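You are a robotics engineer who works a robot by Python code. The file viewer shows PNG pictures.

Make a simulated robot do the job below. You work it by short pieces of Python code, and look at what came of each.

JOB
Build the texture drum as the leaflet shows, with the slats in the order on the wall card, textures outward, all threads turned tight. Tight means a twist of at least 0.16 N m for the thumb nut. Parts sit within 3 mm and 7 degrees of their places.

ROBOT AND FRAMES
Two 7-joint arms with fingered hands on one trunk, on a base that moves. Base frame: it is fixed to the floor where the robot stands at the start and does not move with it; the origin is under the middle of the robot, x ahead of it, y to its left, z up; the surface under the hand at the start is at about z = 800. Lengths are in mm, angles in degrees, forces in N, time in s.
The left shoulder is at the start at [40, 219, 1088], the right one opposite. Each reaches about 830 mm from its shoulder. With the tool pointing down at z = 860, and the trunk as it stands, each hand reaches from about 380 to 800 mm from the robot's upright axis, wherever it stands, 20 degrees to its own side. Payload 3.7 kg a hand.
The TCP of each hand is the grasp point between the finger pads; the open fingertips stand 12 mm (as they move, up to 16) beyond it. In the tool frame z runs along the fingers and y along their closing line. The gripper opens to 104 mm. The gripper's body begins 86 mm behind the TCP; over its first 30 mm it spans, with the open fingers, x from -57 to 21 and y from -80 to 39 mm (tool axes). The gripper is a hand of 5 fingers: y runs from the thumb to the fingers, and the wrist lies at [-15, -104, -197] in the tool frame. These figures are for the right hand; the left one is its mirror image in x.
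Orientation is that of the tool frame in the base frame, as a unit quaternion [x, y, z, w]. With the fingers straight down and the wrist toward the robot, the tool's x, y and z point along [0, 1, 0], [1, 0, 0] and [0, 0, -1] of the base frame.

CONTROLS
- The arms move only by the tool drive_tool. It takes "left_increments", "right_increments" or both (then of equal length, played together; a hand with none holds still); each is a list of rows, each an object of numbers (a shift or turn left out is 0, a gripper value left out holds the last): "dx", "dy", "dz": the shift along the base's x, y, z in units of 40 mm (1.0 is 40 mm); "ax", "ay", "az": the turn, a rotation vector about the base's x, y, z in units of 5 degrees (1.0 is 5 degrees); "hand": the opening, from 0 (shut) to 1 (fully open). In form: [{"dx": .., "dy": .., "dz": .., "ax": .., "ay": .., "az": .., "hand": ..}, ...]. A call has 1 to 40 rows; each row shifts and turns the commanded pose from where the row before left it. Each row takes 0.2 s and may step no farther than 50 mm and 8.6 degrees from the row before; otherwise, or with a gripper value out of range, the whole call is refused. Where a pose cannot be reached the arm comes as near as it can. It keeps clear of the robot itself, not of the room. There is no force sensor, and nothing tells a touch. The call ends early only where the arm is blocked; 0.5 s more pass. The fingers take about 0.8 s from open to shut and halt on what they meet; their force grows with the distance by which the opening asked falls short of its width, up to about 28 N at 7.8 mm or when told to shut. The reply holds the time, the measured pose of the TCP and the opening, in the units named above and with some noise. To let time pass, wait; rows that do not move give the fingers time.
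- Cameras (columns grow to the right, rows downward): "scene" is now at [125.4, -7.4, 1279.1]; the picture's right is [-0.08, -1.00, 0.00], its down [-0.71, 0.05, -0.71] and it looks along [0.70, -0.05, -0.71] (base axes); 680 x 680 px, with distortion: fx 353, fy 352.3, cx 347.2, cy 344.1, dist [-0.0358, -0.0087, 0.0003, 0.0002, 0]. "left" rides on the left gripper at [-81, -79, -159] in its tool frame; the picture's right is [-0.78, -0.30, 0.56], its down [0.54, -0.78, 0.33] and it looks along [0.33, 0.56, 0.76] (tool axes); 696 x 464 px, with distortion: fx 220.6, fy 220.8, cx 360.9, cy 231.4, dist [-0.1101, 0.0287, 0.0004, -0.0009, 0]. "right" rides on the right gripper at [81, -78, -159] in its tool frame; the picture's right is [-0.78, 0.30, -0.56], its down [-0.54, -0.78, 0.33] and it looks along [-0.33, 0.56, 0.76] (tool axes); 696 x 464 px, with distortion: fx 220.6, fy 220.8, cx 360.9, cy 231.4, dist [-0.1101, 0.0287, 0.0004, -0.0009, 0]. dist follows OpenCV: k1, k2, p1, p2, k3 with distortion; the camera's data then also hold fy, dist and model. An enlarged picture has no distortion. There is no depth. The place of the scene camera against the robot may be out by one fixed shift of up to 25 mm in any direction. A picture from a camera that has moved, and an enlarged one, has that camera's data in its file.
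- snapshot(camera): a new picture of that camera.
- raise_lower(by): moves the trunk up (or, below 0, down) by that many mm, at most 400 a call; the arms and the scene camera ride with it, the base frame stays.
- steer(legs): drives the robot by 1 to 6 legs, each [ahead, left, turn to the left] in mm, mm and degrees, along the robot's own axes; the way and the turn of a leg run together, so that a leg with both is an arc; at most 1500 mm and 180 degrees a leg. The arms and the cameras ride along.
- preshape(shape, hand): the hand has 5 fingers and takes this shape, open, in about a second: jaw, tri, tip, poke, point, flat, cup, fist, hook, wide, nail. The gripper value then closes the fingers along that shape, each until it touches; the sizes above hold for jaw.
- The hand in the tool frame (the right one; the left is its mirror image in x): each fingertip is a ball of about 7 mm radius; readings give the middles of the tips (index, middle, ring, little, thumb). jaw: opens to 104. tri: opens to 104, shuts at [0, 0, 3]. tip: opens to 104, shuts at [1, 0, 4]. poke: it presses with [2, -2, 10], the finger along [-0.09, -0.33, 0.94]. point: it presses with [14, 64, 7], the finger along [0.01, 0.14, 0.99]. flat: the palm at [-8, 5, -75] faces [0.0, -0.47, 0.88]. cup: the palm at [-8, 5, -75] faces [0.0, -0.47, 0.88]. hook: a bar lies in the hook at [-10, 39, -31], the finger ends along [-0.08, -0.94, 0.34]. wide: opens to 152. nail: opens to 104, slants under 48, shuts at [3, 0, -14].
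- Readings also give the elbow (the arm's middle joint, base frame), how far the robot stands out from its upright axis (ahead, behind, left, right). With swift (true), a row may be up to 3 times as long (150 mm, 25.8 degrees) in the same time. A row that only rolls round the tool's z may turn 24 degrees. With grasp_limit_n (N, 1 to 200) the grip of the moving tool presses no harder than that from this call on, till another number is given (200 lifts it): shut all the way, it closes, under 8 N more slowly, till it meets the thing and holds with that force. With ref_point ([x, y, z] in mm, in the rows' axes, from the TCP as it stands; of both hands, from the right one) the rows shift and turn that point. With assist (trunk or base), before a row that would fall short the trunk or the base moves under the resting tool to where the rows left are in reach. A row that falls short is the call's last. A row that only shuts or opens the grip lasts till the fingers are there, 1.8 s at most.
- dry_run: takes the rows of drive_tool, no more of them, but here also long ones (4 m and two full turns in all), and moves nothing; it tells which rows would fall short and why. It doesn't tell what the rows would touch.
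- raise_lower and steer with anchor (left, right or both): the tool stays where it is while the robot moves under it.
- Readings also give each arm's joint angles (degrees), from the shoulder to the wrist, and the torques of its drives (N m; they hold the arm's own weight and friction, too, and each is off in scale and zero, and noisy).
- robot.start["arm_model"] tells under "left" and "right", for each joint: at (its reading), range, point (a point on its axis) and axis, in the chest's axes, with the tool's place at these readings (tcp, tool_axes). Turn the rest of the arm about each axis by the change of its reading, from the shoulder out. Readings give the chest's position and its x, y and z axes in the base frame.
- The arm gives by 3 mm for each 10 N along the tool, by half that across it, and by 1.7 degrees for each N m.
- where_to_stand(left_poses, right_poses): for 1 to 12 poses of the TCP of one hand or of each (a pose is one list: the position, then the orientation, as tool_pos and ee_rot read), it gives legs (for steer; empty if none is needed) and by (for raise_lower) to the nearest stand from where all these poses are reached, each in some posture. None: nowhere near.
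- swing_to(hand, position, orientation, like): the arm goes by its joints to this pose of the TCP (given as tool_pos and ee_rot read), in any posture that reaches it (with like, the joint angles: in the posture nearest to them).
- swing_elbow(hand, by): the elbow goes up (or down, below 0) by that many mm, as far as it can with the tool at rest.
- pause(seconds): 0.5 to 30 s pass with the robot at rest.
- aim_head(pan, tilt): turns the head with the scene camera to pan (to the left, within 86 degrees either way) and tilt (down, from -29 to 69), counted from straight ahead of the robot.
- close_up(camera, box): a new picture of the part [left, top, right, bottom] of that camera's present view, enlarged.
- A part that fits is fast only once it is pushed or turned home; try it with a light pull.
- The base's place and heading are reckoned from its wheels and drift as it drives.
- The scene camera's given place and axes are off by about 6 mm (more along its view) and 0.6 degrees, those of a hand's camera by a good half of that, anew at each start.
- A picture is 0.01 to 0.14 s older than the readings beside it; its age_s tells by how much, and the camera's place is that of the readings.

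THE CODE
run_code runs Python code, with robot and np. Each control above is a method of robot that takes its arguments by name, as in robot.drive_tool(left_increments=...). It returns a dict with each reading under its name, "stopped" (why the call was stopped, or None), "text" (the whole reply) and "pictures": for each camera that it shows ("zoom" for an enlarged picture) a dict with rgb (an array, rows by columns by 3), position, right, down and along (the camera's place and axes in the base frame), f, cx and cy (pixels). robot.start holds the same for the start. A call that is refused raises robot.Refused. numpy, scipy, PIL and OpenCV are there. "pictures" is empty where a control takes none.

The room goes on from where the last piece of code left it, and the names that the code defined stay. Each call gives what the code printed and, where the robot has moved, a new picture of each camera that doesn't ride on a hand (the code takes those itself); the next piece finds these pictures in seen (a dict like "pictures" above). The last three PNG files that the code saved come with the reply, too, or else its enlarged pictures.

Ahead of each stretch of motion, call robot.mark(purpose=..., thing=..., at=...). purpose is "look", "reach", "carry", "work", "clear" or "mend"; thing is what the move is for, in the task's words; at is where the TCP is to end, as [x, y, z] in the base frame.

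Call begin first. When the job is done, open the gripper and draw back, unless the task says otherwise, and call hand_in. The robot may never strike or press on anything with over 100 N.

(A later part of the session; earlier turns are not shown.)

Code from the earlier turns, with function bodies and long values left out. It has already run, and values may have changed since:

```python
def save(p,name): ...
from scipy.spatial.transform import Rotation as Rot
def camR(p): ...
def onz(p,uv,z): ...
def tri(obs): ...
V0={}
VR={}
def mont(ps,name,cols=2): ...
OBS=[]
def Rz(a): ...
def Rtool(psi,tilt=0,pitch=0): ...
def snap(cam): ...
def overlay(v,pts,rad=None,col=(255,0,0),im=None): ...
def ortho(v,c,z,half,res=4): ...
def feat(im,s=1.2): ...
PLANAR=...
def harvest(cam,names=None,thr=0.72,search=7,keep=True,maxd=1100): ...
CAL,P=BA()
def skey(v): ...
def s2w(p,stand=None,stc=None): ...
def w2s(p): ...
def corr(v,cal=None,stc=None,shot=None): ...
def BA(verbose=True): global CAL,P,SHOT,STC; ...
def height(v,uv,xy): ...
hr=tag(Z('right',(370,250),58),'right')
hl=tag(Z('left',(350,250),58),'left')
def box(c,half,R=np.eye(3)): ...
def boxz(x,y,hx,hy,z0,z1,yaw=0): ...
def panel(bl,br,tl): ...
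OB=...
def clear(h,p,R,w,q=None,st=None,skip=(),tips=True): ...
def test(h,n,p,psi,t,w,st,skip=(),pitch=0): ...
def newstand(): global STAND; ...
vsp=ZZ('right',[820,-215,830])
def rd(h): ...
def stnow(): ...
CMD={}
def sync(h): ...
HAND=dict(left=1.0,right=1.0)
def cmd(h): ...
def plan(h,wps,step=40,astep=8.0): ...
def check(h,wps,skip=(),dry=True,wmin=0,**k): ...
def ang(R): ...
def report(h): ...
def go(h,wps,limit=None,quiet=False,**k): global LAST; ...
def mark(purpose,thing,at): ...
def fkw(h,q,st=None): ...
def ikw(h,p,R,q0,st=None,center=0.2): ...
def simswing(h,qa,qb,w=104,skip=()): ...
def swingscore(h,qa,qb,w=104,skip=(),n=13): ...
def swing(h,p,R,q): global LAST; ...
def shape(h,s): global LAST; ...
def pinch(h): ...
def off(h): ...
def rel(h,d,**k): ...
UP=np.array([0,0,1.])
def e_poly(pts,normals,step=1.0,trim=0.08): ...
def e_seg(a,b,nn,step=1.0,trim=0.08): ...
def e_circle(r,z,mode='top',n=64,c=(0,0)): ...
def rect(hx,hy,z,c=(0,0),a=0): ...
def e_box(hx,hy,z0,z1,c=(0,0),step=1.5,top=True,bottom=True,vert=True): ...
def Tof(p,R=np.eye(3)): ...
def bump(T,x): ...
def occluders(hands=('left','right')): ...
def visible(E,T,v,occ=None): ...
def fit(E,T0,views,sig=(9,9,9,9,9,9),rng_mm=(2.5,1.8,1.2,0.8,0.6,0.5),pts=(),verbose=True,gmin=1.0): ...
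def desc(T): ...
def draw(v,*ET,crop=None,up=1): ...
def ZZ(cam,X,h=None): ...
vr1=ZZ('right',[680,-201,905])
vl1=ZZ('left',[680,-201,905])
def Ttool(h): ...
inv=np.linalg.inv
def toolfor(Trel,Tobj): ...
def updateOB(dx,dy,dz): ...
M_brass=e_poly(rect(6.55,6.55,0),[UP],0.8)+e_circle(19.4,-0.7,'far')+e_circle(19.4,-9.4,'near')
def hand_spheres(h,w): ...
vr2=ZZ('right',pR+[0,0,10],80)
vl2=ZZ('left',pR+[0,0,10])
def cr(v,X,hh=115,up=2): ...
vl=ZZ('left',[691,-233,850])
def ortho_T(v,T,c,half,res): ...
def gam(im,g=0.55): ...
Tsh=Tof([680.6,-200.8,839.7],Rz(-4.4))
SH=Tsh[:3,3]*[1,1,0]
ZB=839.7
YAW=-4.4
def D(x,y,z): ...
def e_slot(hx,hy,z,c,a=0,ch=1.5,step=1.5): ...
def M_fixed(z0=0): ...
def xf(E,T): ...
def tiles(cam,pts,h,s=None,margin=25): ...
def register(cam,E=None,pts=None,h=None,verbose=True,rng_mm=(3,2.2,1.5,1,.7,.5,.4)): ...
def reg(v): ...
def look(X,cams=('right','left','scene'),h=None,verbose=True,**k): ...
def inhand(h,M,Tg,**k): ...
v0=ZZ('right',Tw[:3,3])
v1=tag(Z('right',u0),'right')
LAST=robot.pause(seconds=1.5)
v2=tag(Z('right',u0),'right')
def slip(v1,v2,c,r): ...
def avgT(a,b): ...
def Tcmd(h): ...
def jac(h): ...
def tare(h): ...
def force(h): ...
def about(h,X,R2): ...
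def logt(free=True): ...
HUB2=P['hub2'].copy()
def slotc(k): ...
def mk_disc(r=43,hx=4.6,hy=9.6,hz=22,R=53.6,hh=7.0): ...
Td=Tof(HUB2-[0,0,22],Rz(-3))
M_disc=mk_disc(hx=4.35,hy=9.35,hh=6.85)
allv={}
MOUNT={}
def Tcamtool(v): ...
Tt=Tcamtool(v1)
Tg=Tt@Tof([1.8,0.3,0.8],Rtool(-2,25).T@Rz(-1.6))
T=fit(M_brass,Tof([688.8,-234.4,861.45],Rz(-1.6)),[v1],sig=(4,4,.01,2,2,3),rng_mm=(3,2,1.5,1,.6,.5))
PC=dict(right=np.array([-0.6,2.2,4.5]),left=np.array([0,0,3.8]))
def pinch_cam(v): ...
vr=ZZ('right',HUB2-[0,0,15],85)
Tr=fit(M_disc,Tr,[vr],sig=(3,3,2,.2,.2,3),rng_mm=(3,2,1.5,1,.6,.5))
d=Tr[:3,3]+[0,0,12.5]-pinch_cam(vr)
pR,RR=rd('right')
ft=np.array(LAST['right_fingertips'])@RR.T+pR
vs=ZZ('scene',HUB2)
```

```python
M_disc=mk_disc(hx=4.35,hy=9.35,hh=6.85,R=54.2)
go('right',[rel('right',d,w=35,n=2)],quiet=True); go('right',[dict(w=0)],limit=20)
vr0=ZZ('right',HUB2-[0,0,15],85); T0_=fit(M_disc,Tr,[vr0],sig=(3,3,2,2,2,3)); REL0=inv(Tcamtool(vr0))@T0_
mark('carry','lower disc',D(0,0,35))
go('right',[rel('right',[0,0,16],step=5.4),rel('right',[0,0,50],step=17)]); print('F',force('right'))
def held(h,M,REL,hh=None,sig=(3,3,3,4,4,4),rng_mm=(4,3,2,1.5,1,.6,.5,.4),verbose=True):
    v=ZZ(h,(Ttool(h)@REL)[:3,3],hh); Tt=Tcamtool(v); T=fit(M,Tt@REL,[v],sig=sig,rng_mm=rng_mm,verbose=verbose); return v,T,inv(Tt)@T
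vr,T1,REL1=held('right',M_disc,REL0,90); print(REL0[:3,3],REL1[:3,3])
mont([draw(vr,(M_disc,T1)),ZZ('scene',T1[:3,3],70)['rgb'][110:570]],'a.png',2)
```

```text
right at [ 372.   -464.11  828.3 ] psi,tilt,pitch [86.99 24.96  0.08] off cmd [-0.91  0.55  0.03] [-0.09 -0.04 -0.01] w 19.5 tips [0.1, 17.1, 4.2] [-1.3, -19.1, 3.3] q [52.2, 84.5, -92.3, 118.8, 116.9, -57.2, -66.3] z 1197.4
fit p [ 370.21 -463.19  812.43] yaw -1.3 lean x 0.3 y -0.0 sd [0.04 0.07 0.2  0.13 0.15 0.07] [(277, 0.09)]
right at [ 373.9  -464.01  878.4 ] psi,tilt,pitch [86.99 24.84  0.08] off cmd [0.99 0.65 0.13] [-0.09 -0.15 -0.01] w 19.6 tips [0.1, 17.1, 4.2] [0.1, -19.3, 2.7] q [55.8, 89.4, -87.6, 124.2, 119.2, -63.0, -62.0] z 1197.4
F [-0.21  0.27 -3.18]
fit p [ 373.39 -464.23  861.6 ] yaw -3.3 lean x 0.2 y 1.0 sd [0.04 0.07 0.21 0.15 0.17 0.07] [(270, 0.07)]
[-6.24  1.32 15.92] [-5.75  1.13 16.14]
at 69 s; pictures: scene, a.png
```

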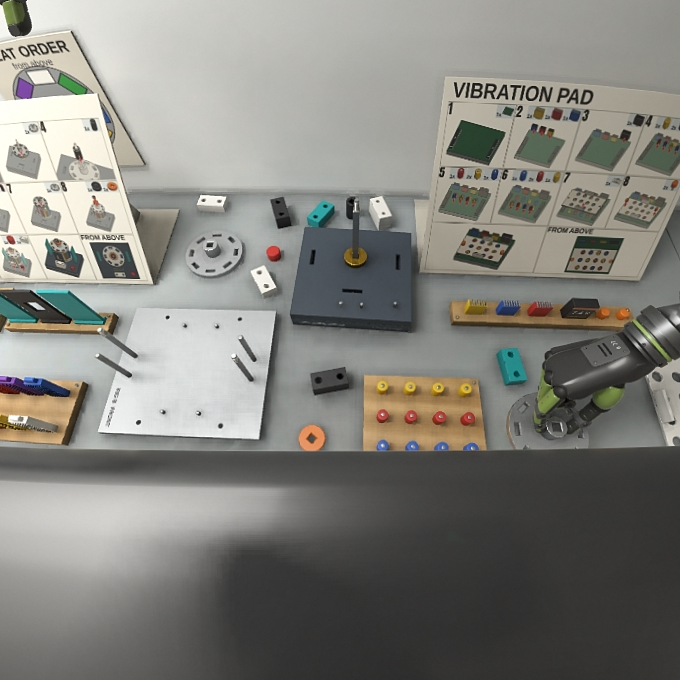

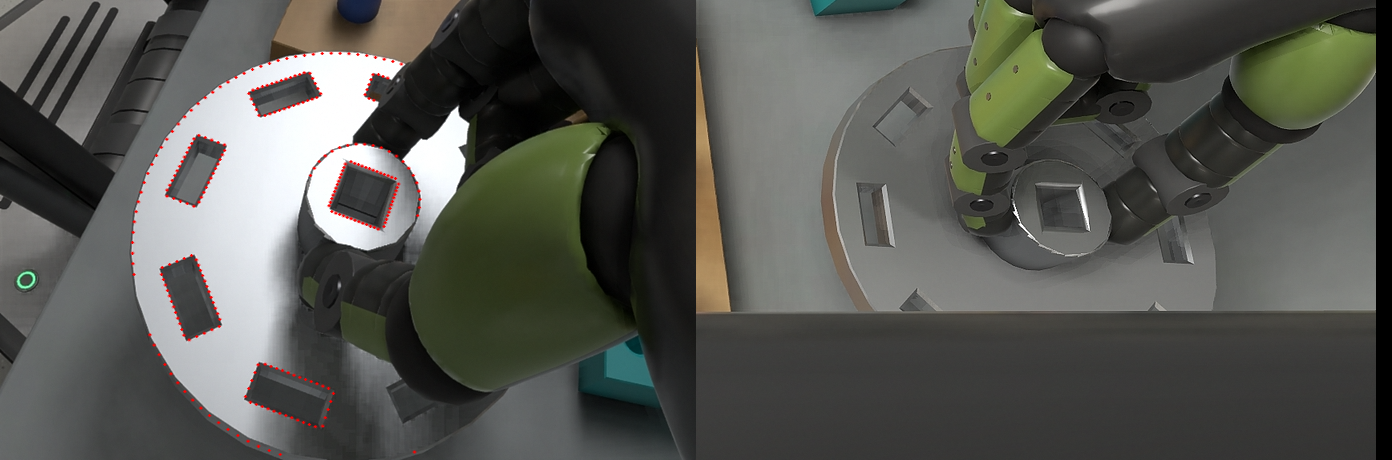

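```python
def truerel(h,REL): return Tof(np.array([0.3,0,3.8])-PC[h])@REL
RELd=truerel('right',REL1)
p1,R1=toolfor(RELd,Tof(SH+[0,0,987.5],Rz(YAW-90))); print(p1,ang(R1))
wps=[dict(p=[480,-375,965],R=Rtool(55,25),step=35),dict(p=[600,-260,1012],R=Rtool(15,25),step=35),dict(p=p1+[-18,-12,8],R=R1,step=30),dict(p=p1,step=12)]
check('right',wps,wmin=22)
go('right',wps); logt()
Tp=Tcmd('right')@RELd
FIXED=M_fixed(11)
A=look(Tp[:3,3],h=None); A[0]=reg(ZZ('right',Tp[:3,3],90))
for v in A: fit(M_disc,Tp,[v],sig=(3,3,1,2,2,3),rng_mm=(3,2,1.5,1,.6,.5))
T2=fit(M_disc,Tp,A[1:],sig=(3,3,3,4,4,4),rng_mm=(3,2,1.5,1,.6,.5)); print(desc(Tp),LAST['t'])
mont([draw(v,(M_disc,T2),(FIXED,Tsh),crop=(T2[:3,3]-[0,0,8],230),up=u) for v,u in zip(A,(1,1,1))],'a.png',3)
```

```text
[ 681.27 -202.93 1003.56] [-4.09 24.8  -0.89]
15 rows; q [ 72.  34. -74. 117.  43. -75.  92.] err 0.0 [((37.7, 14, 0), 'shaft'), ((75.7, 0, 0), 'motors'), ((86.2, 0, 0), 'motorrack'), ((86.5, 0, 32), 'teal2'), ((88.2, 14, 32), 'vib')]
every row is in reach
right fingertips at the last pose, as now bent (base frame): [[700.0, -207.0, 1000.0], [678.0, -239.0, 1054.0], [675.0, -257.0, 1053.0], [672.0, -269.0, 1052.0], [664.0, -204.0, 1001.0]]
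right at [ 680.18 -202.57 1003.2 ] psi,tilt,pitch [-4.32 24.72 -0.87] off cmd [-1.09  0.35 -0.36] [-0.07  0.02 -0.23] w 19.6 tips [0.1, 17.1, 4.2] [0.1, -19.3, 2.7] q [79.6, 35.7, -82.6, 116.9, 45.1, -70.9, 97.9] z 1198.6
reg right 6 shift at target [-1.18  0.02 -0.41] rot [-0.15  0.18  0.06]
reg left 6 shift at target [ 0.72  1.15 -1.57] rot [0.1  0.01 0.  ]
reg scene 6 shift at target [-0.28 -0.19 -1.28] rot [-0.08 -0.23 -0.07]
fit p [ 681.9  -200.05  986.51] yaw -92.8 lean x 0.0 y -0.2 sd [0.07 0.04 0.19 0.15 0.14 0.07] [(284, 0.12)]
fit p [ 681.64 -200.15  985.27] yaw -92.9 lean x 0.2 y -0.1 sd [0.09 0.1  0.25 0.12 0.13 0.07] [(309, 0.1)]
fit p [ 681.41 -200.06  986.02] yaw -95.7 lean x 1.5 y -0.4 sd [0.38 0.04 0.33 0.1  0.12 0.14] [(223, 0.18)]
fit p [ 682.   -200.54  984.01] yaw -92.8 lean x -0.3 y 0.1 sd [0.04 0.03 0.06 0.07 0.07 0.05] [(308, 0.11), (248, 0.22)]
p [ 680.6 -200.8  987.5] yaw -94.4 lean x 0.0 y 0.0 72.7
at 73 s; pictures: scene, a.png
```

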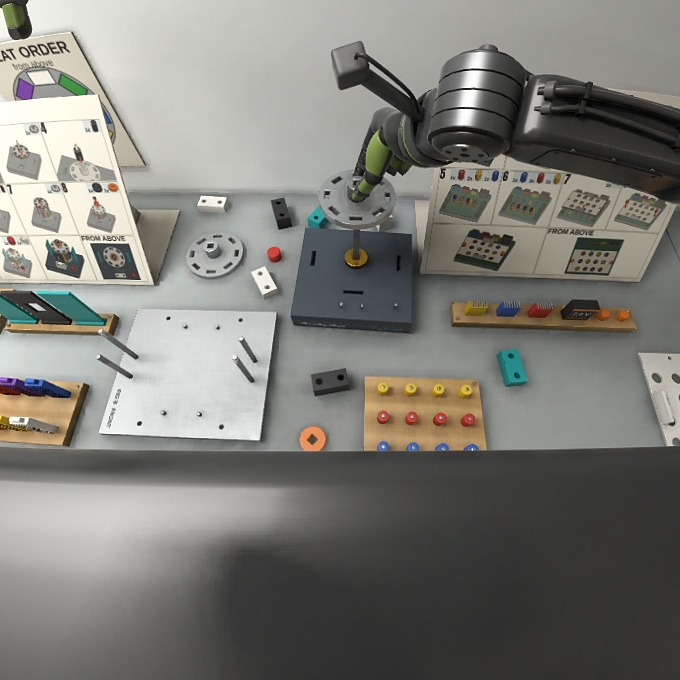

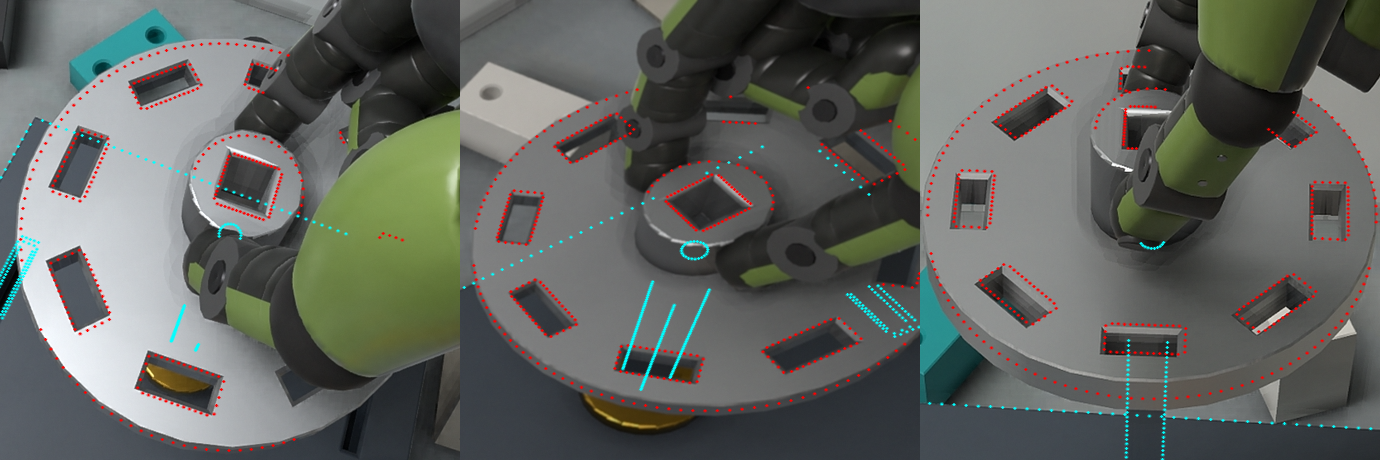

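```python
def correct(h,Tis,Twant):
    T=Twant@inv(Tis)@Tcmd(h); return T[:3,3],T[:3,:3]
p2,R2=correct('right',Tof([681.7,-200.1,985.7],Rz(-92.8)),Tof(SH+[0,0,985.7],Rz(YAW-90)))
mark('work','lower disc',p2-[0,0,128]); tare('right')
go('right',[dict(p=p2-[0,0,3],R=R2),dict(p=p2-[0,0,17],step=7),dict(p=p2-[0,0,37],step=4)]); F=force('right'); print('F',F)
if F[2]<2.5 and off('right')[2]<2:
    tare('right'); go('right',[dict(p=p2-[0,0,75],step=10)]); F=force('right'); print('F',F)
Tp=Tcmd('right')@RELd
A=[ZZ(c,Tp[:3,3],h) for c,h in (('right',90),('left',None),('scene',None))]
mont([cr(v,Tp[:3,3]+[0,0,10],hh,230/hh) for v,hh in zip(A,(220,200,220))],'a.png',3)
```

```text
right at [ 678.48 -203.17  967.3 ] psi,tilt,pitch [-5.81 24.73 -0.88] off cmd [-1.61  0.44  0.74] [-0.06  0.02 -0.12] w 19.2 tips [0.1, 17.1, 4.2] [0.1, -19.3, 2.7] q [75.0, 35.4, -84.4, 116.5, 38.7, -69.8, 100.6] z 1198.6
F [1.61 0.62 0.51]
right at [ 679.68 -203.37  929.9 ] psi,tilt,pitch [-5.81 24.73 -0.88] off cmd [-0.41  0.24  1.34] [-0.06  0.02 -0.12] w 19.2 tips [0.1, 18.8, 4.7] [0.1, -19.3, 2.7] q [71.3, 35.2, -87.6, 114.6, 33.1, -66.2, 102.4] z 1199.4
F [ 1.68  0.26 -0.65]
at 76 s; pictures: scene, a.png
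```

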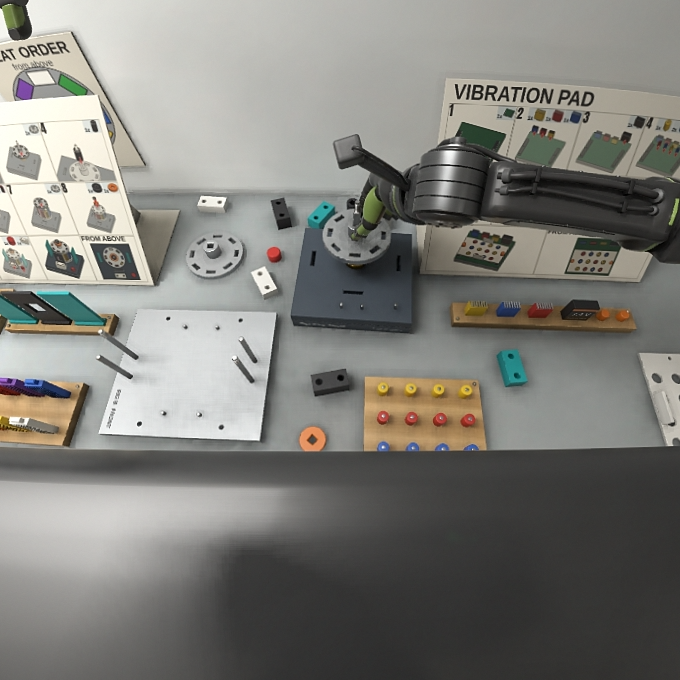

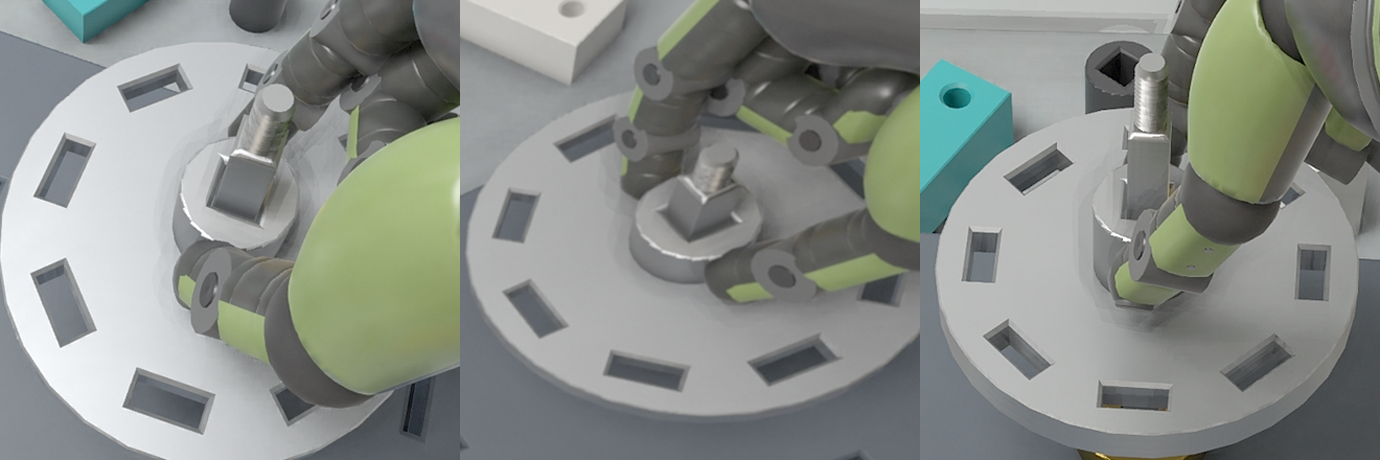

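```python
go('right',[dict(p=p2-[0,0,121],step=12)],quiet=True); tare('right')
go('right',[dict(p=p2-[0,0,133],step=3)]); print('F',force('right'))
FIXED=M_fixed(42)
A=look(D(0,0,25)); A[0]=reg(ZZ('right',D(0,0,18),90))
for v in A: fit(M_disc,Tof(D(0,0,18),Rz(YAW)),[v],sig=(.3,.3,3,1,1,2),rng_mm=(2,1.5,1,.6,.5))
T=fit(M_disc,Tof(D(0,0,18),Rz(YAW)),A,sig=(1,1,3,1,1,2),rng_mm=(2,1.5,1,.6,.5)); print(T[2,3]-ZB)
mont([draw(v,(M_disc,T),crop=(T[:3,3],230),up=u) for v,u in zip(A,(1,1,1))],'a.png',3)
```

```text
right at [ 680.28 -204.27  877.4 ] psi,tilt,pitch [-5.65 25.08 -1.23] off cmd [ 0.19 -0.66  6.84] [ 0.25 -0.36  0.05] w 20.4 tips [0.4, 16.8, 4.0] [2.4, -18.6, 3.0] q [64.7, 34.4, -89.1, 110.1, 25.4, -61.3, 103.2] z 1199.7
F [0.28 0.1  9.83]
reg right 4 shift at target [-0.91  0.57 -1.58] rot [-0.11 -0.03  0.09]
reg left 6 shift at target [-0.59 -0.91 -1.26] rot [-0.14 -0.11  0.01]
reg scene 6 shift at target [-0.45 -0.18 -1.24] rot [-0.01  0.01 -0.05]
fit p [ 680.59 -200.6   860.07] yaw -7.0 lean x -0.6 y -0.2 sd [0.08 0.04 0.22 0.19 0.14 0.07] [(262, 0.11)]
fit p [ 680.99 -201.1   860.11] yaw -7.0 lean x -0.3 y 0.8 sd [0.09 0.1  0.37 0.16 0.16 0.08] [(284, 0.24)]
fit p [ 680.08 -200.35  858.46] yaw -5.2 lean x -2.2 y -0.7 sd [0.25 0.04 0.32 0.15 0.14 0.13] [(235, 0.23)]
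fit p [ 680.78 -200.58  859.42] yaw -6.9 lean x -0.2 y -0.6 sd [0.04 0.02 0.08 0.09 0.08 0.05] [(269, 0.16), (257, 0.38), (256, 0.15)]
19.723331630857388
at 78 s; pictures: scene, a.png
```

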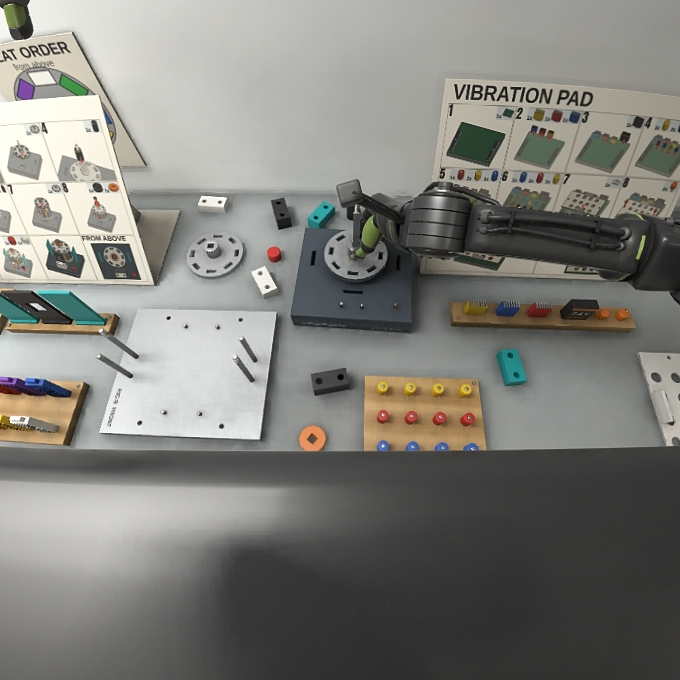

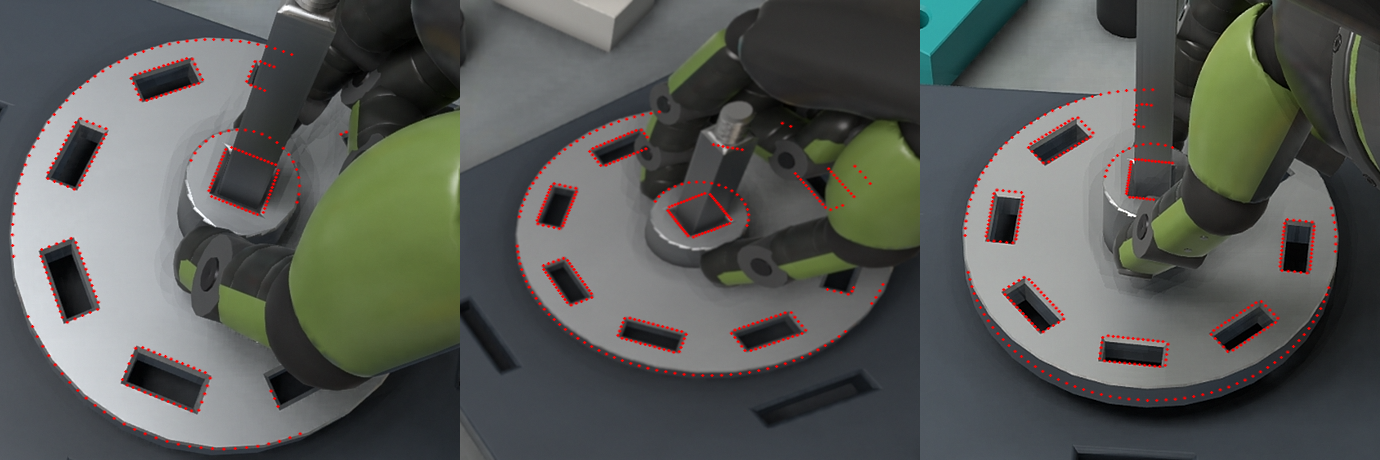

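```python
def mk_disc(r=43,hx=4.35,hy=9.35,hz=22,R=54.2,hh=6.85):
    S=sum([e_poly(rect(hx,hy,0,(r*np.cos(np.radians(45*k)),r*np.sin(np.radians(45*k))),45*k),[UP],1.5) for k in range(8)],[])
    return S+e_circle(R,-0.6,'far',128)+e_circle(R,-9.4,'near',128)+e_poly(rect(hh,hh,hz),[UP],1)+e_circle(13.6,hz-.5,'far',40)
M_disc=mk_disc()
pc,Rc=cmd('right'); R3=Rz(2.8)@Rc; p3=about('right',D(0,0,32),R3)
go('right',[dict(p=p3+[0,0,6],R=R3,n=3)]); print('F',force('right'))
vr=reg(ZZ('right',D(0,0,18),90)); T=fit(M_disc,Tof(D(0,0,20),Rz(YAW-1)),[vr],sig=(3,3,3,1,1,2),rng_mm=(3,2,1.5,1,.6,.5))
st=stnow(); OB['disc']=boxz(*SH[:2],50,50,ZB,ZB+20,YAW); OB['hub']=boxz(*SH[:2],13,13,ZB,ZB+42,YAW)
SP=P['spacer']; print(SP)
for psi,t in ((-20,-22),(-40,-22),(-10,-15),(-30,-15),(0,-22)): test('left','spacer',SP-[0,0,6],psi,t,36,st,('spacer',))
for psi,t in ((-10,22),(-15,15),(-5,15)): test('right','spacer',SP-[0,0,6],psi,t,36,st,('spacer',))
mont([gam(ortho(vsp,SP,SP[2],15,14)),gam(ortho(VR['blocks'],SP,SP[2],15,14))],'a.png')
```

```text
right at [ 680.88 -204.47  879.1 ] psi,tilt,pitch [-3.27 24.78 -1.02] off cmd [ 0.65 -0.84  2.54] [-0.02 -0.12 -0.38] w 20.4 tips [0.1, 16.5, 4.1] [0.5, -18.9, 2.6] q [66.7, 35.0, -90.5, 110.0, 27.7, -58.9, 101.2] z 1198.4
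F [-0.35  0.79  4.02]
fit p [ 681.68 -200.67  862.16] yaw -5.2 lean x -0.6 y -0.1 sd [0.08 0.04 0.23 0.18 0.15 0.07] [(251, 0.1)]
[ 825.34 -196.17  838.92]
spacer -20 -22 margin 36 [ 69.  13. -89.  51.  85. -33.  21.] [(4.8, 'wall', 32), (26.2, 'w3', 0), (27.7, 'teal1', 22), (31.2, 'base', 7)]
spacer -40 -22 margin 19 [ 68.   0. -67.  21. -80.  52. 149.] [(-13.2, 'wall', 41), (16.6, 'w3', 0), (27.3, 'teal1', 7), (34.1, 'table', 0)]
spacer -10 -15 margin 36 [  73.   13.  -95.   58. -120.   37. -125.] [(9.3, 'wall', 26), (29.5, 'base', 7), (29.7, 'w3', 0), (31.7, 'teal1', 16)]
spacer -30 -15 margin 33 [ 73.  10. -95.  46.  96. -35.   5.] [(-1.5, 'wall', 32), (20.2, 'w3', 0), (33.1, 'base', 7), (33.5, 'teal1', 7)]
spacer 0 -22 margin 36 [ 59.  13. -71.  62.  41. -46.  60.] [(10.3, 'wall', 3), (26.4, 'teal1', 21), (29.1, 'base', 7), (34.1, 'table', 0)]
spacer -10 22 margin 40 [ 69.  17. -92.  67.  40. -45.  88.] [(11.3, 'wall', 3), (13.7, 'w3', 29), (14.9, 'vib', 60), (17.5, 'shaft', 57)]
spacer -15 15 margin 34 [ 63.  11. -79.  65.  31. -60.  83.] [(2.2, 'shaft', 57), (11.7, 'wall', 3), (17.6, 'w3', 29), (29.6, 'base', 7)]
spacer -5 15 margin 34 [ 55.  11. -62.  64.  28. -58.  61.] [(10.1, 'wall', 3), (17.1, 'shaft', 57), (19.9, 'w3', 21), (24.3, 'vib', 60)]
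at 79 s; pictures: scene, a.png
```

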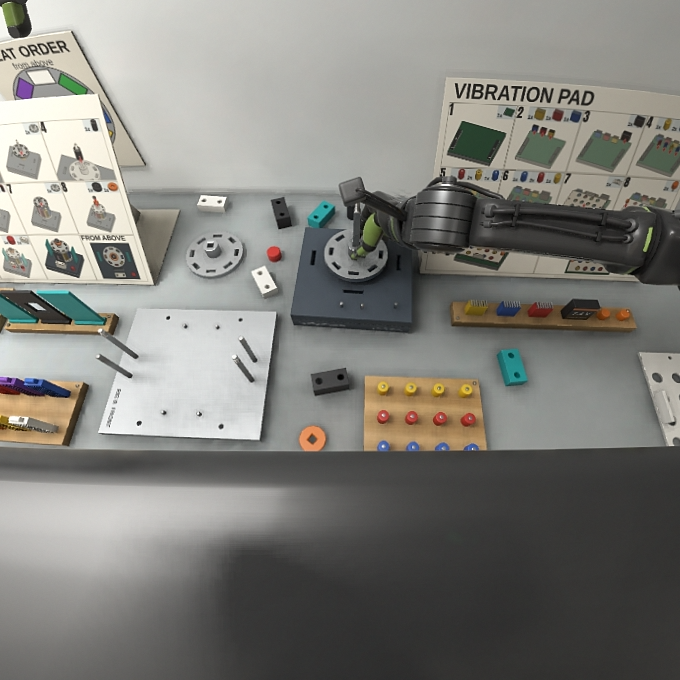

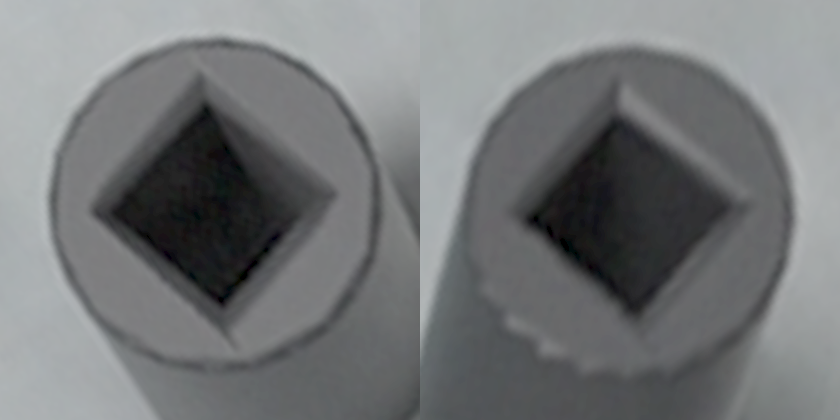

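```python
def go2(wl,wr,limit=None):
    global LAST
    rl,pl=plan('left',wl); rr,pr=plan('right',wr); n=max(len(rl),len(rr))
    rl=rl+[{}]*(n-len(rl)); rr=rr+[{}]*(n-len(rr)); assert n<=40
    rl=[r or dict(dx=0.) for r in rl]; rr=[r or dict(dx=0.) for r in rr]
    kw=dict(left_increments=rl,right_increments=rr)
    if limit is not None: kw['grasp_limit_n']=limit
    LAST=robot.drive_tool(**kw)
    for h,po in (('left',pl),('right',pr)): CMD[h]=[po[-1][0],po[-1][1]]; HAND[h]=po[-1][2]
    if LAST['stopped']: print('STOPPED',LAST['stopped']); print(LAST['text']); sync('left'); sync('right')
    report('left'); report('right'); return not LAST['stopped']
c0=cmd('right')[0]
OBSP=np.array([545,-372,880.]); OBSR=Rtool(48,25)
wr=[dict(p=c0+[0,-10,22],step=20),dict(p=c0+[-5,-45,45],step=25),dict(p=[590,-320,925],R=Rtool(25,25)),dict(p=OBSP,R=OBSR)]
check('right',wr,wmin=44)
Rs=Rtool(2,-20)
wl=[dict(p=[700,-30,1110],R=Rtool(1,-10),w=50),dict(p=[790,-150,950],R=Rs,w=36),dict(p=[820,-194,880],step=28)]
check('left',wl+[dict(p=SP-[0,0,4])],skip=('spacer',))
```

```text
11 rows; q [ 46.  70. -68. 115. 102. -45. -12.] err 0.0 [((15.1, 0, 16), 'shaft'), ((18.6, 0, 0), 'hub'), ((31.6, 0, 0), 'disc'), ((39.3, 2, 32), 'vib'), ((40.7, 10, 29), 'plugs')]
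every row is in reach
right fingertips at the last pose, as now bent (base frame): [[557.0, -362.0, 877.0], [569.0, -399.0, 930.0], [582.0, -413.0, 930.0], [590.0, -423.0, 928.0], [532.0, -389.0, 878.0]]
17 rows; q [ 60.  13. -73.  63.  38. -49.  65.] err 0.0 [((10.6, 16, 3), 'wall'), ((29.3, 16, 29), 'teal1'), ((29.7, 16, 7), 'base'), ((36.2, 16, 0), 'table'), ((43.6, 15, 60), 'shaft')]
every row is in reach
left fingertips at the last pose, as now bent (base frame): [[883.0, -200.0, 834.0], [821.0, -177.0, 876.0], [816.0, -159.0, 878.0], [815.0, -145.0, 881.0], [765.0, -204.0, 833.0]]
at 79 s; pictures: scene
```

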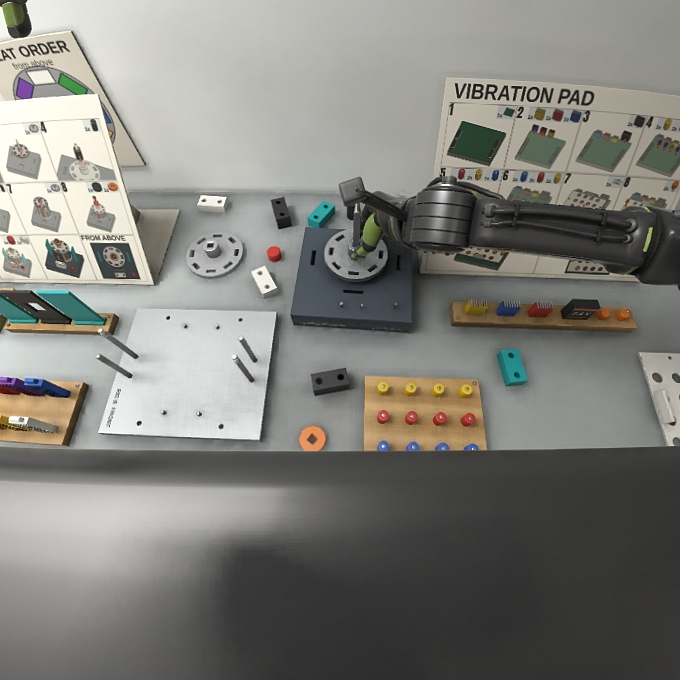

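```python
mark('clear','lower disc',OBSP)
go('right',[dict(w=44,n=3)],limit=200,quiet=True)
mark('reach','black spacer',SP-[0,0,4])
wl=[dict(p=[700,-30,1110],R=Rtool(1,-10),w=42,step=32),dict(p=[790,-150,950],R=Rs,w=38,step=35),dict(p=[820,-194,880],step=28)]
go2(wl,wr); logt()
for n in ('hub2',): PLANAR.remove(n)
harvest('left'); harvest('right'); BA(); print(P['spacer'],P['tip'])
M_sp=e_poly(rect(6.85,6.85,0),[UP],0.8)+e_poly(rect(5.35,5.35,-1.5),[UP],0.8)+e_circle(11.8,-0.4,'far',48)+e_circle(11.8,-35.6,'near',48)
vl=ZZ('left',SP-[0,0,10]); Tsp=fit(M_sp,Tof(SP,Rz(-40)),[vl],sig=(4,4,.3,.1,.1,3),rng_mm=(4,3,2,1.5,1,.6,.5))
pL,RL=rd('left'); ft=np.array(LAST['left_fingertips'])@RL.T+pL
vs=ZZ('scene',pL); vr=ZZ('right',pL)
mont([overlay(corr(vl),ft,7,im=draw(vl,(M_sp,Tsp))),snap('right'),overlay(corr(vs),ft,7)[110:570],overlay(corr(vr),ft,7)],'a.png',2)
```

```text
left at [ 817.28 -196.51  879.2 ] psi,tilt,pitch [  1.85 -19.97  -0.09] off cmd [-2.72 -2.51 -0.8 ] [ 0.04 -0.09 -0.15] w 39.2 tips [0.2, 25.4, 3.8] [-0.2, -27.1, 2.9] q [66.4, 16.8, -76.8, 71.7, 42.4, -53.5, 69.7] z 1197.4
right at [ 543.96 -370.63  880.2 ] psi,tilt,pitch [47.73 25.27 -0.01] off cmd [-1.04  1.37  0.2 ] [ 0.19  0.2  -0.27] w 43.7 tips [0.6, 29.1, 4.0] [-0.6, -29.2, 3.6] q [72.9, 71.2, -98.9, 115.2, 109.5, -35.7, -15.0] z 1197.4
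left 4 median shift [-0.13 -0.02] spread [0.1  0.32]
right 8 median shift [-0.68 -0.58] spread [0.11 0.2 ]
BA rms 0.6 shot rms [0.12 0.22 0.18 0.03 0.04 0.03] tip [ 680.28 -200.58  975.25] sd [0.76 0.7  0.97]
{'scene': array([  4.55,   3.19,  -1.48,   0.07,  -0.2 ,   0.04,  -3.28,   4.14, -12.87]), 'left': array([ 2.96, -2.6 , -1.07,  0.15, -0.22,  0.15]), 'right': array([ 2.7 , -2.51, -4.34,  0.07,  0.32,  0.08])} [-2.02  4.37  0.03] sd [0.66 0.62 0.75 0.06 0.06 0.06 0.43 0.6  0.66 0.04 0.05 0.06]
[ 825.12 -196.08  839.27] [ 680.28 -200.58  975.25]
fit p [ 826.06 -196.1   838.77] yaw -40.0 lean x 0.0 y 0.0 sd [0.12 0.06 0.28 0.1  0.1  0.64] [(153, 0.19)]
at 86 s; pictures: scene, a.png
```

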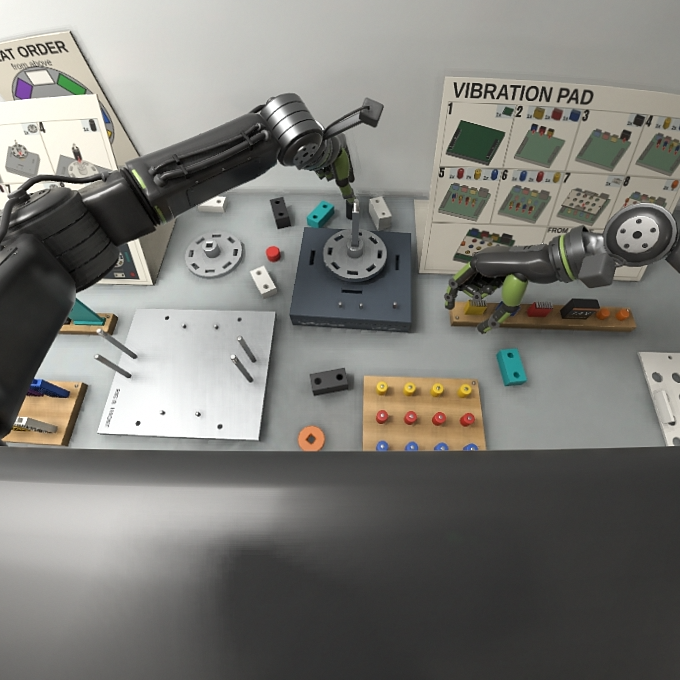

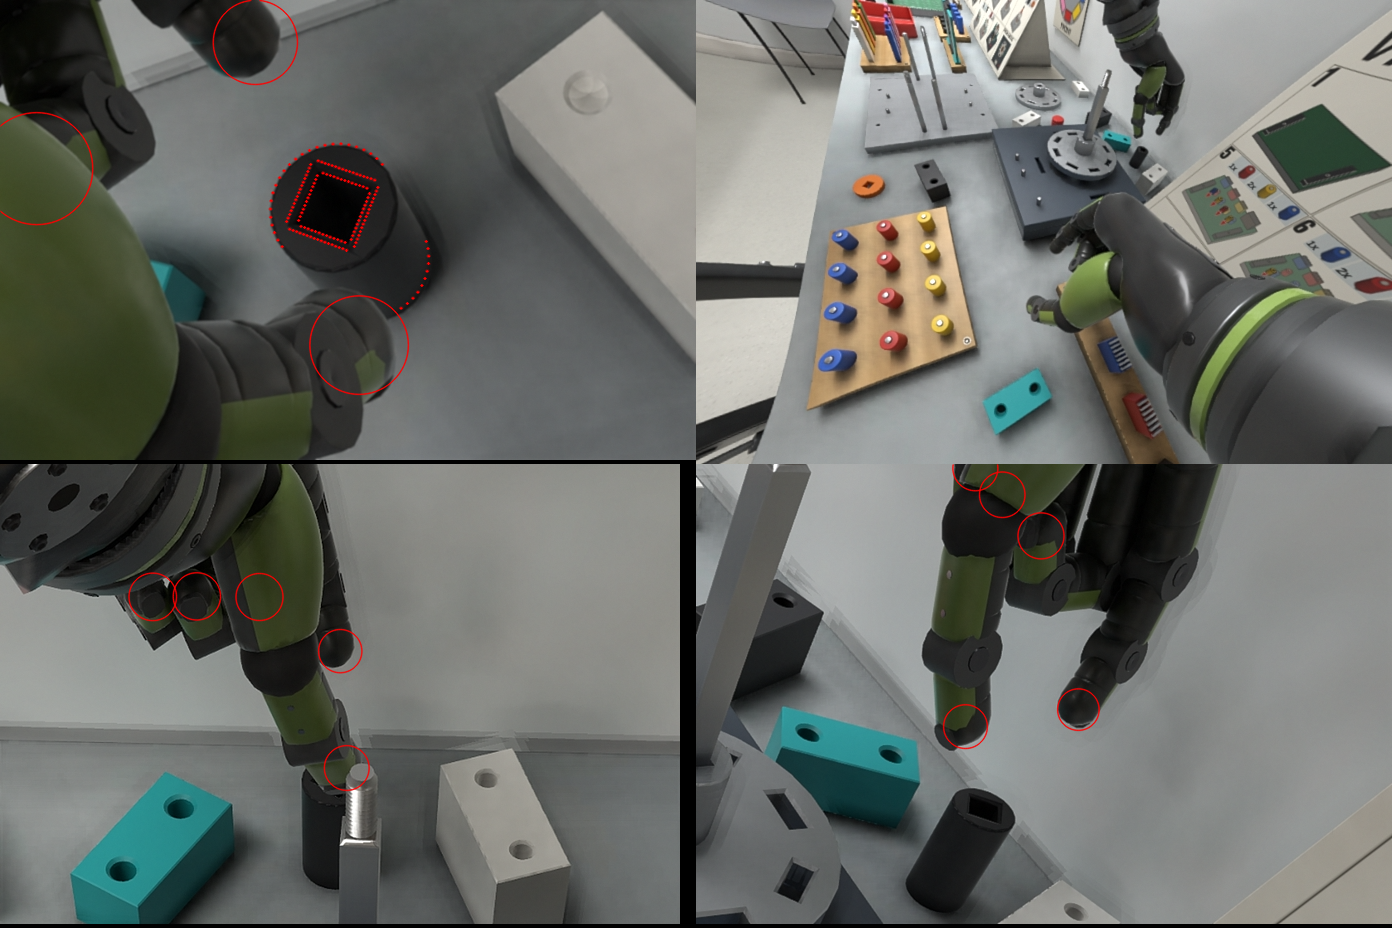

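```python
def intool(v):
    T=inv(Tcamtool(v)); q=dict(corr(v)); q['position']=T[:3,:3]@q['position']+T[:3,3]
    for k in ('right','down','along'): q[k]=T[:3,:3]@q[k]
    return q
print(onz(intool(vl),[(240,37),(349,335)],4.5))
Tt=Tcamtool(vl); X1=tri([(corr(vl),(240,37)),(corr(vr),(381,243)),(corr(vs),(337,294))]); X2=tri([(corr(vl),(349,335)),(corr(vr),(271,258))])
print(X1,(inv(Tt)@np.r_[X1[0],1])[:3],X2,(inv(Tt)@np.r_[X2[0],1])[:3],Tt[:3,3],pL)
PC['left']=np.array([1.2,0.8,4.5])
d=Tsp[:3,3]+[0,0,-10]-pinch_cam(vl); print(d)
go('left',[rel('left',d+[0,0,20],w=36,step=16),rel('left',d,step=7)]); tare('left')
vl=ZZ('left',SP-[0,0,10]); Tsp=fit(M_sp,Tsp,[vl],sig=(4,4,.5,.1,.1,3),rng_mm=(4,3,2,1.5,1,.6,.5))
d=Tsp[:3,3]+[0,0,-10]-pinch_cam(vl); print('left to go',d)
vs=ZZ('scene',SP); vr=ZZ('right',SP)
mont([draw(vl,(M_sp,Tsp),crop=(SP-[0,0,10],230)),draw(vs,(M_sp,Tsp),crop=(SP,230),up=1.5),draw(vr,(M_sp,Tsp),crop=(SP,230),up=1.5)],'a.png',3)
```

```text
[[  1.01  27.65   4.5 ]
 [ -0.12 -24.94   4.5 ]]
(array([ 844.41, -195.04,  875.27]), array([0.68, 0.3 , 0.74])) [ 0.53 27.35  4.88] (array([ 791.7 , -197.42,  877.06]), array([0.19, 0.19])) [ -0.55 -25.42   3.35] [ 817.04 -194.85  880.03] [ 817.28 -196.35  879.2 ]
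[  8.2   -0.88 -46.62]
left at [ 825.98 -194.85  832.7 ] psi,tilt,pitch [  1.76 -20.03  -0.02] off cmd [-2.22 -0.13 -0.68] [-0.03 -0.02 -0.24] w 35.9 tips [0.2, 25.4, 3.8] [0.0, -25.9, 3.0] q [62.7, 13.8, -77.2, 63.4, 40.8, -47.0, 67.1] z 1197.4
fit p [ 826.87 -195.63  838.28] yaw -40.4 lean x 0.0 y 0.1 sd [0.18 0.08 0.4  0.1  0.1  0.64] [(159, 0.16)]
left to go [-0.4  -1.77  0.29]
at 87 s; pictures: scene, a.png
```

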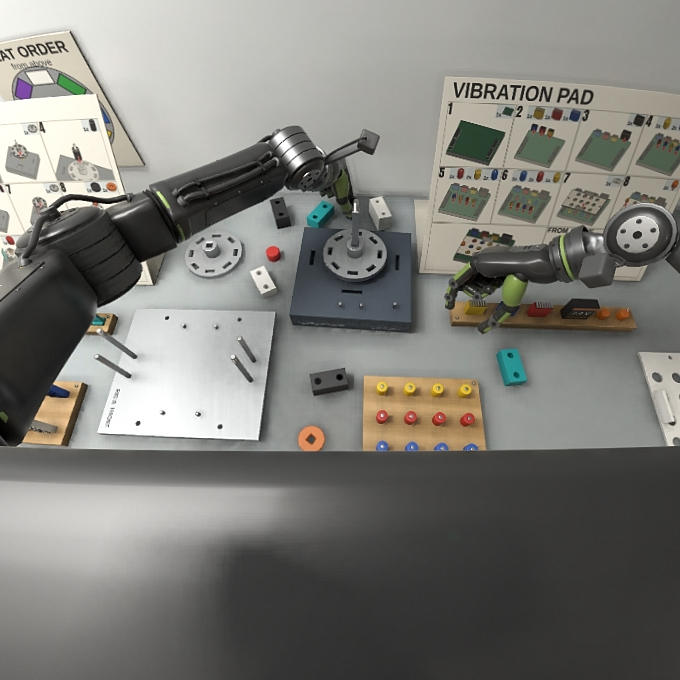

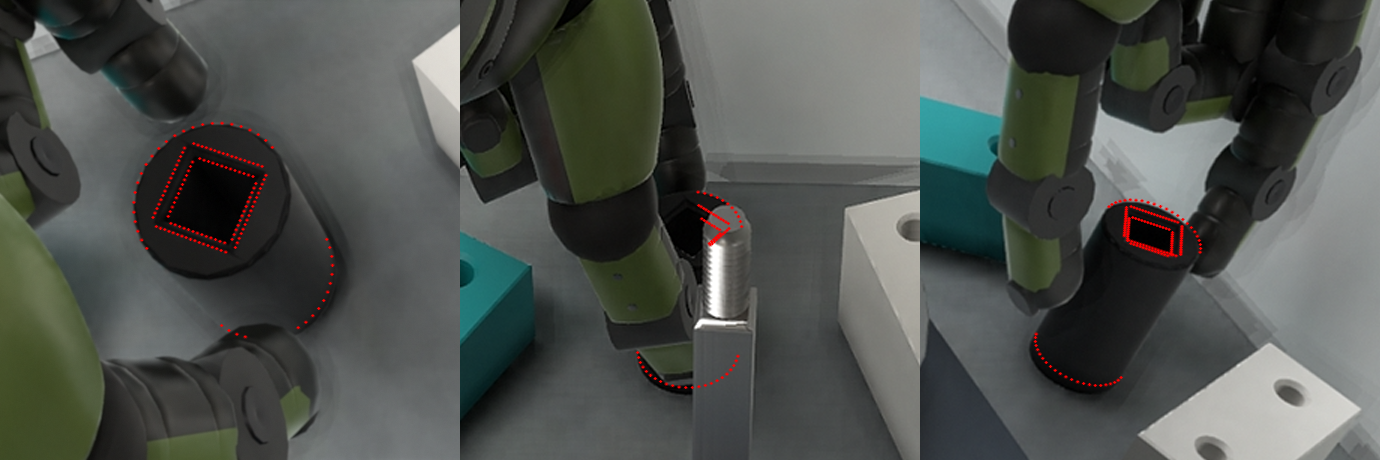

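```python
PC['left']=np.array([0.3,1.0,4.1])
M_sp=e_poly(rect(6.85,6.85,0),[UP],0.8)+e_poly(rect(5.35,5.35,-1.5),[UP],0.8)+e_circle(11.8,-0.4,'far',48)+e_circle(11.8,-37.6,'near',48)
d=Tsp[:3,3]+[0,0,-10]-pinch_cam(vl)
go('left',[rel('left',d,w=31,n=2)],quiet=True); go('left',[dict(w=0)],limit=9)
mark('carry','black spacer',D(0,0,74))
go('left',[rel('left',[0,0,16],step=8),rel('left',[-6,0,70],step=20)]); logt()
vl0=vl; RELs0=inv(Tcamtool(vl))@Tof(Tsp[:3,3]-d,Tsp[:3,:3])
vl,T1,RELs=held('left',M_sp,RELs0); print(RELs0[:3,3],RELs[:3,3])
vr=ZZ('right',T1[:3,3]-[0,0,18]); vs=ZZ('scene',T1[:3,3]-[0,0,18])
def e_cyl(r,z0,z1,v,T,step=1.5):
    d=(corr(v)['position']-T[:3,3])@T[:3,:3]; a=np.arctan2(d[1],d[0]); b=np.arccos(r/np.hypot(d[0],d[1])); n=d/np.linalg.norm(d); E=[]
    for s in (a+b,a-b): x=r*np.array([np.cos(s),np.sin(s),0]); E+=e_seg(x+[0,0,z0],x+[0,0,z1],[n],step)
    return E
Tr_=fit(M_sp+e_cyl(11.9,-37,-1,vr,T1),T1,[vr],sig=(2,2,2,4,4,1))
Tl_=fit(M_sp+e_cyl(11.9,-37,-1,vl,T1),T1,[vl],sig=(2,2,2,4,4,3))
mont([draw(vl,(M_sp,Tl_),crop=(T1[:3,3]-[0,0,10],230)),draw(vs,(M_sp,Tl_),crop=(T1[:3,3]-[0,0,18],230),up=1.5),draw(vr,(M_sp,Tr_),crop=(T1[:3,3]-[0,0,18],230),up=1.5)],'a.png',3)
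```

```text
left at [ 826.18 -196.15  832.8 ] psi,tilt,pitch [  1.85 -19.97  -0.09] off cmd [-1.39 -0.36 -0.19] [ 0.04 -0.09 -0.15] w 22.6 tips [-1.4, 17.2, 3.3] [-0.1, -17.6, 2.4] q [62.7, 13.6, -77.2, 63.2, 40.6, -47.0, 67.2] z 1197.4
left at [ 816.58 -196.45  904.5 ] psi,tilt,pitch [  1.85 -19.97  -0.09] off cmd [-4.99 -0.66  1.51] [ 0.04 -0.09 -0.15] w 20.5 tips [-1.4, 17.2, 3.3] [-0.1, -17.6, 2.4] q [68.2, 17.4, -75.6, 73.7, 43.7, -56.4, 69.4] z 1197.4
fit p [ 819.19 -196.76  908.35] yaw -41.0 lean x 1.7 y 0.4 sd [0.33 0.13 0.72 0.33 0.48 0.69] [(147, 0.08)]
[-3.12  0.99 -5.3 ] [-2.99  2.93 -3.1 ]
fit p [ 824.46 -194.1   906.79] yaw -41.6 lean x 0.3 y -2.9 sd [0.68 0.46 0.33 0.26 0.32 0.78] [(164, 0.19)]
fit p [ 818.6  -197.    909.66] yaw -40.7 lean x 1.6 y 0.1 sd [0.23 0.1  0.51 0.18 0.33 0.64] [(199, 0.09)]
at 90 s; pictures: scene, a.png
```

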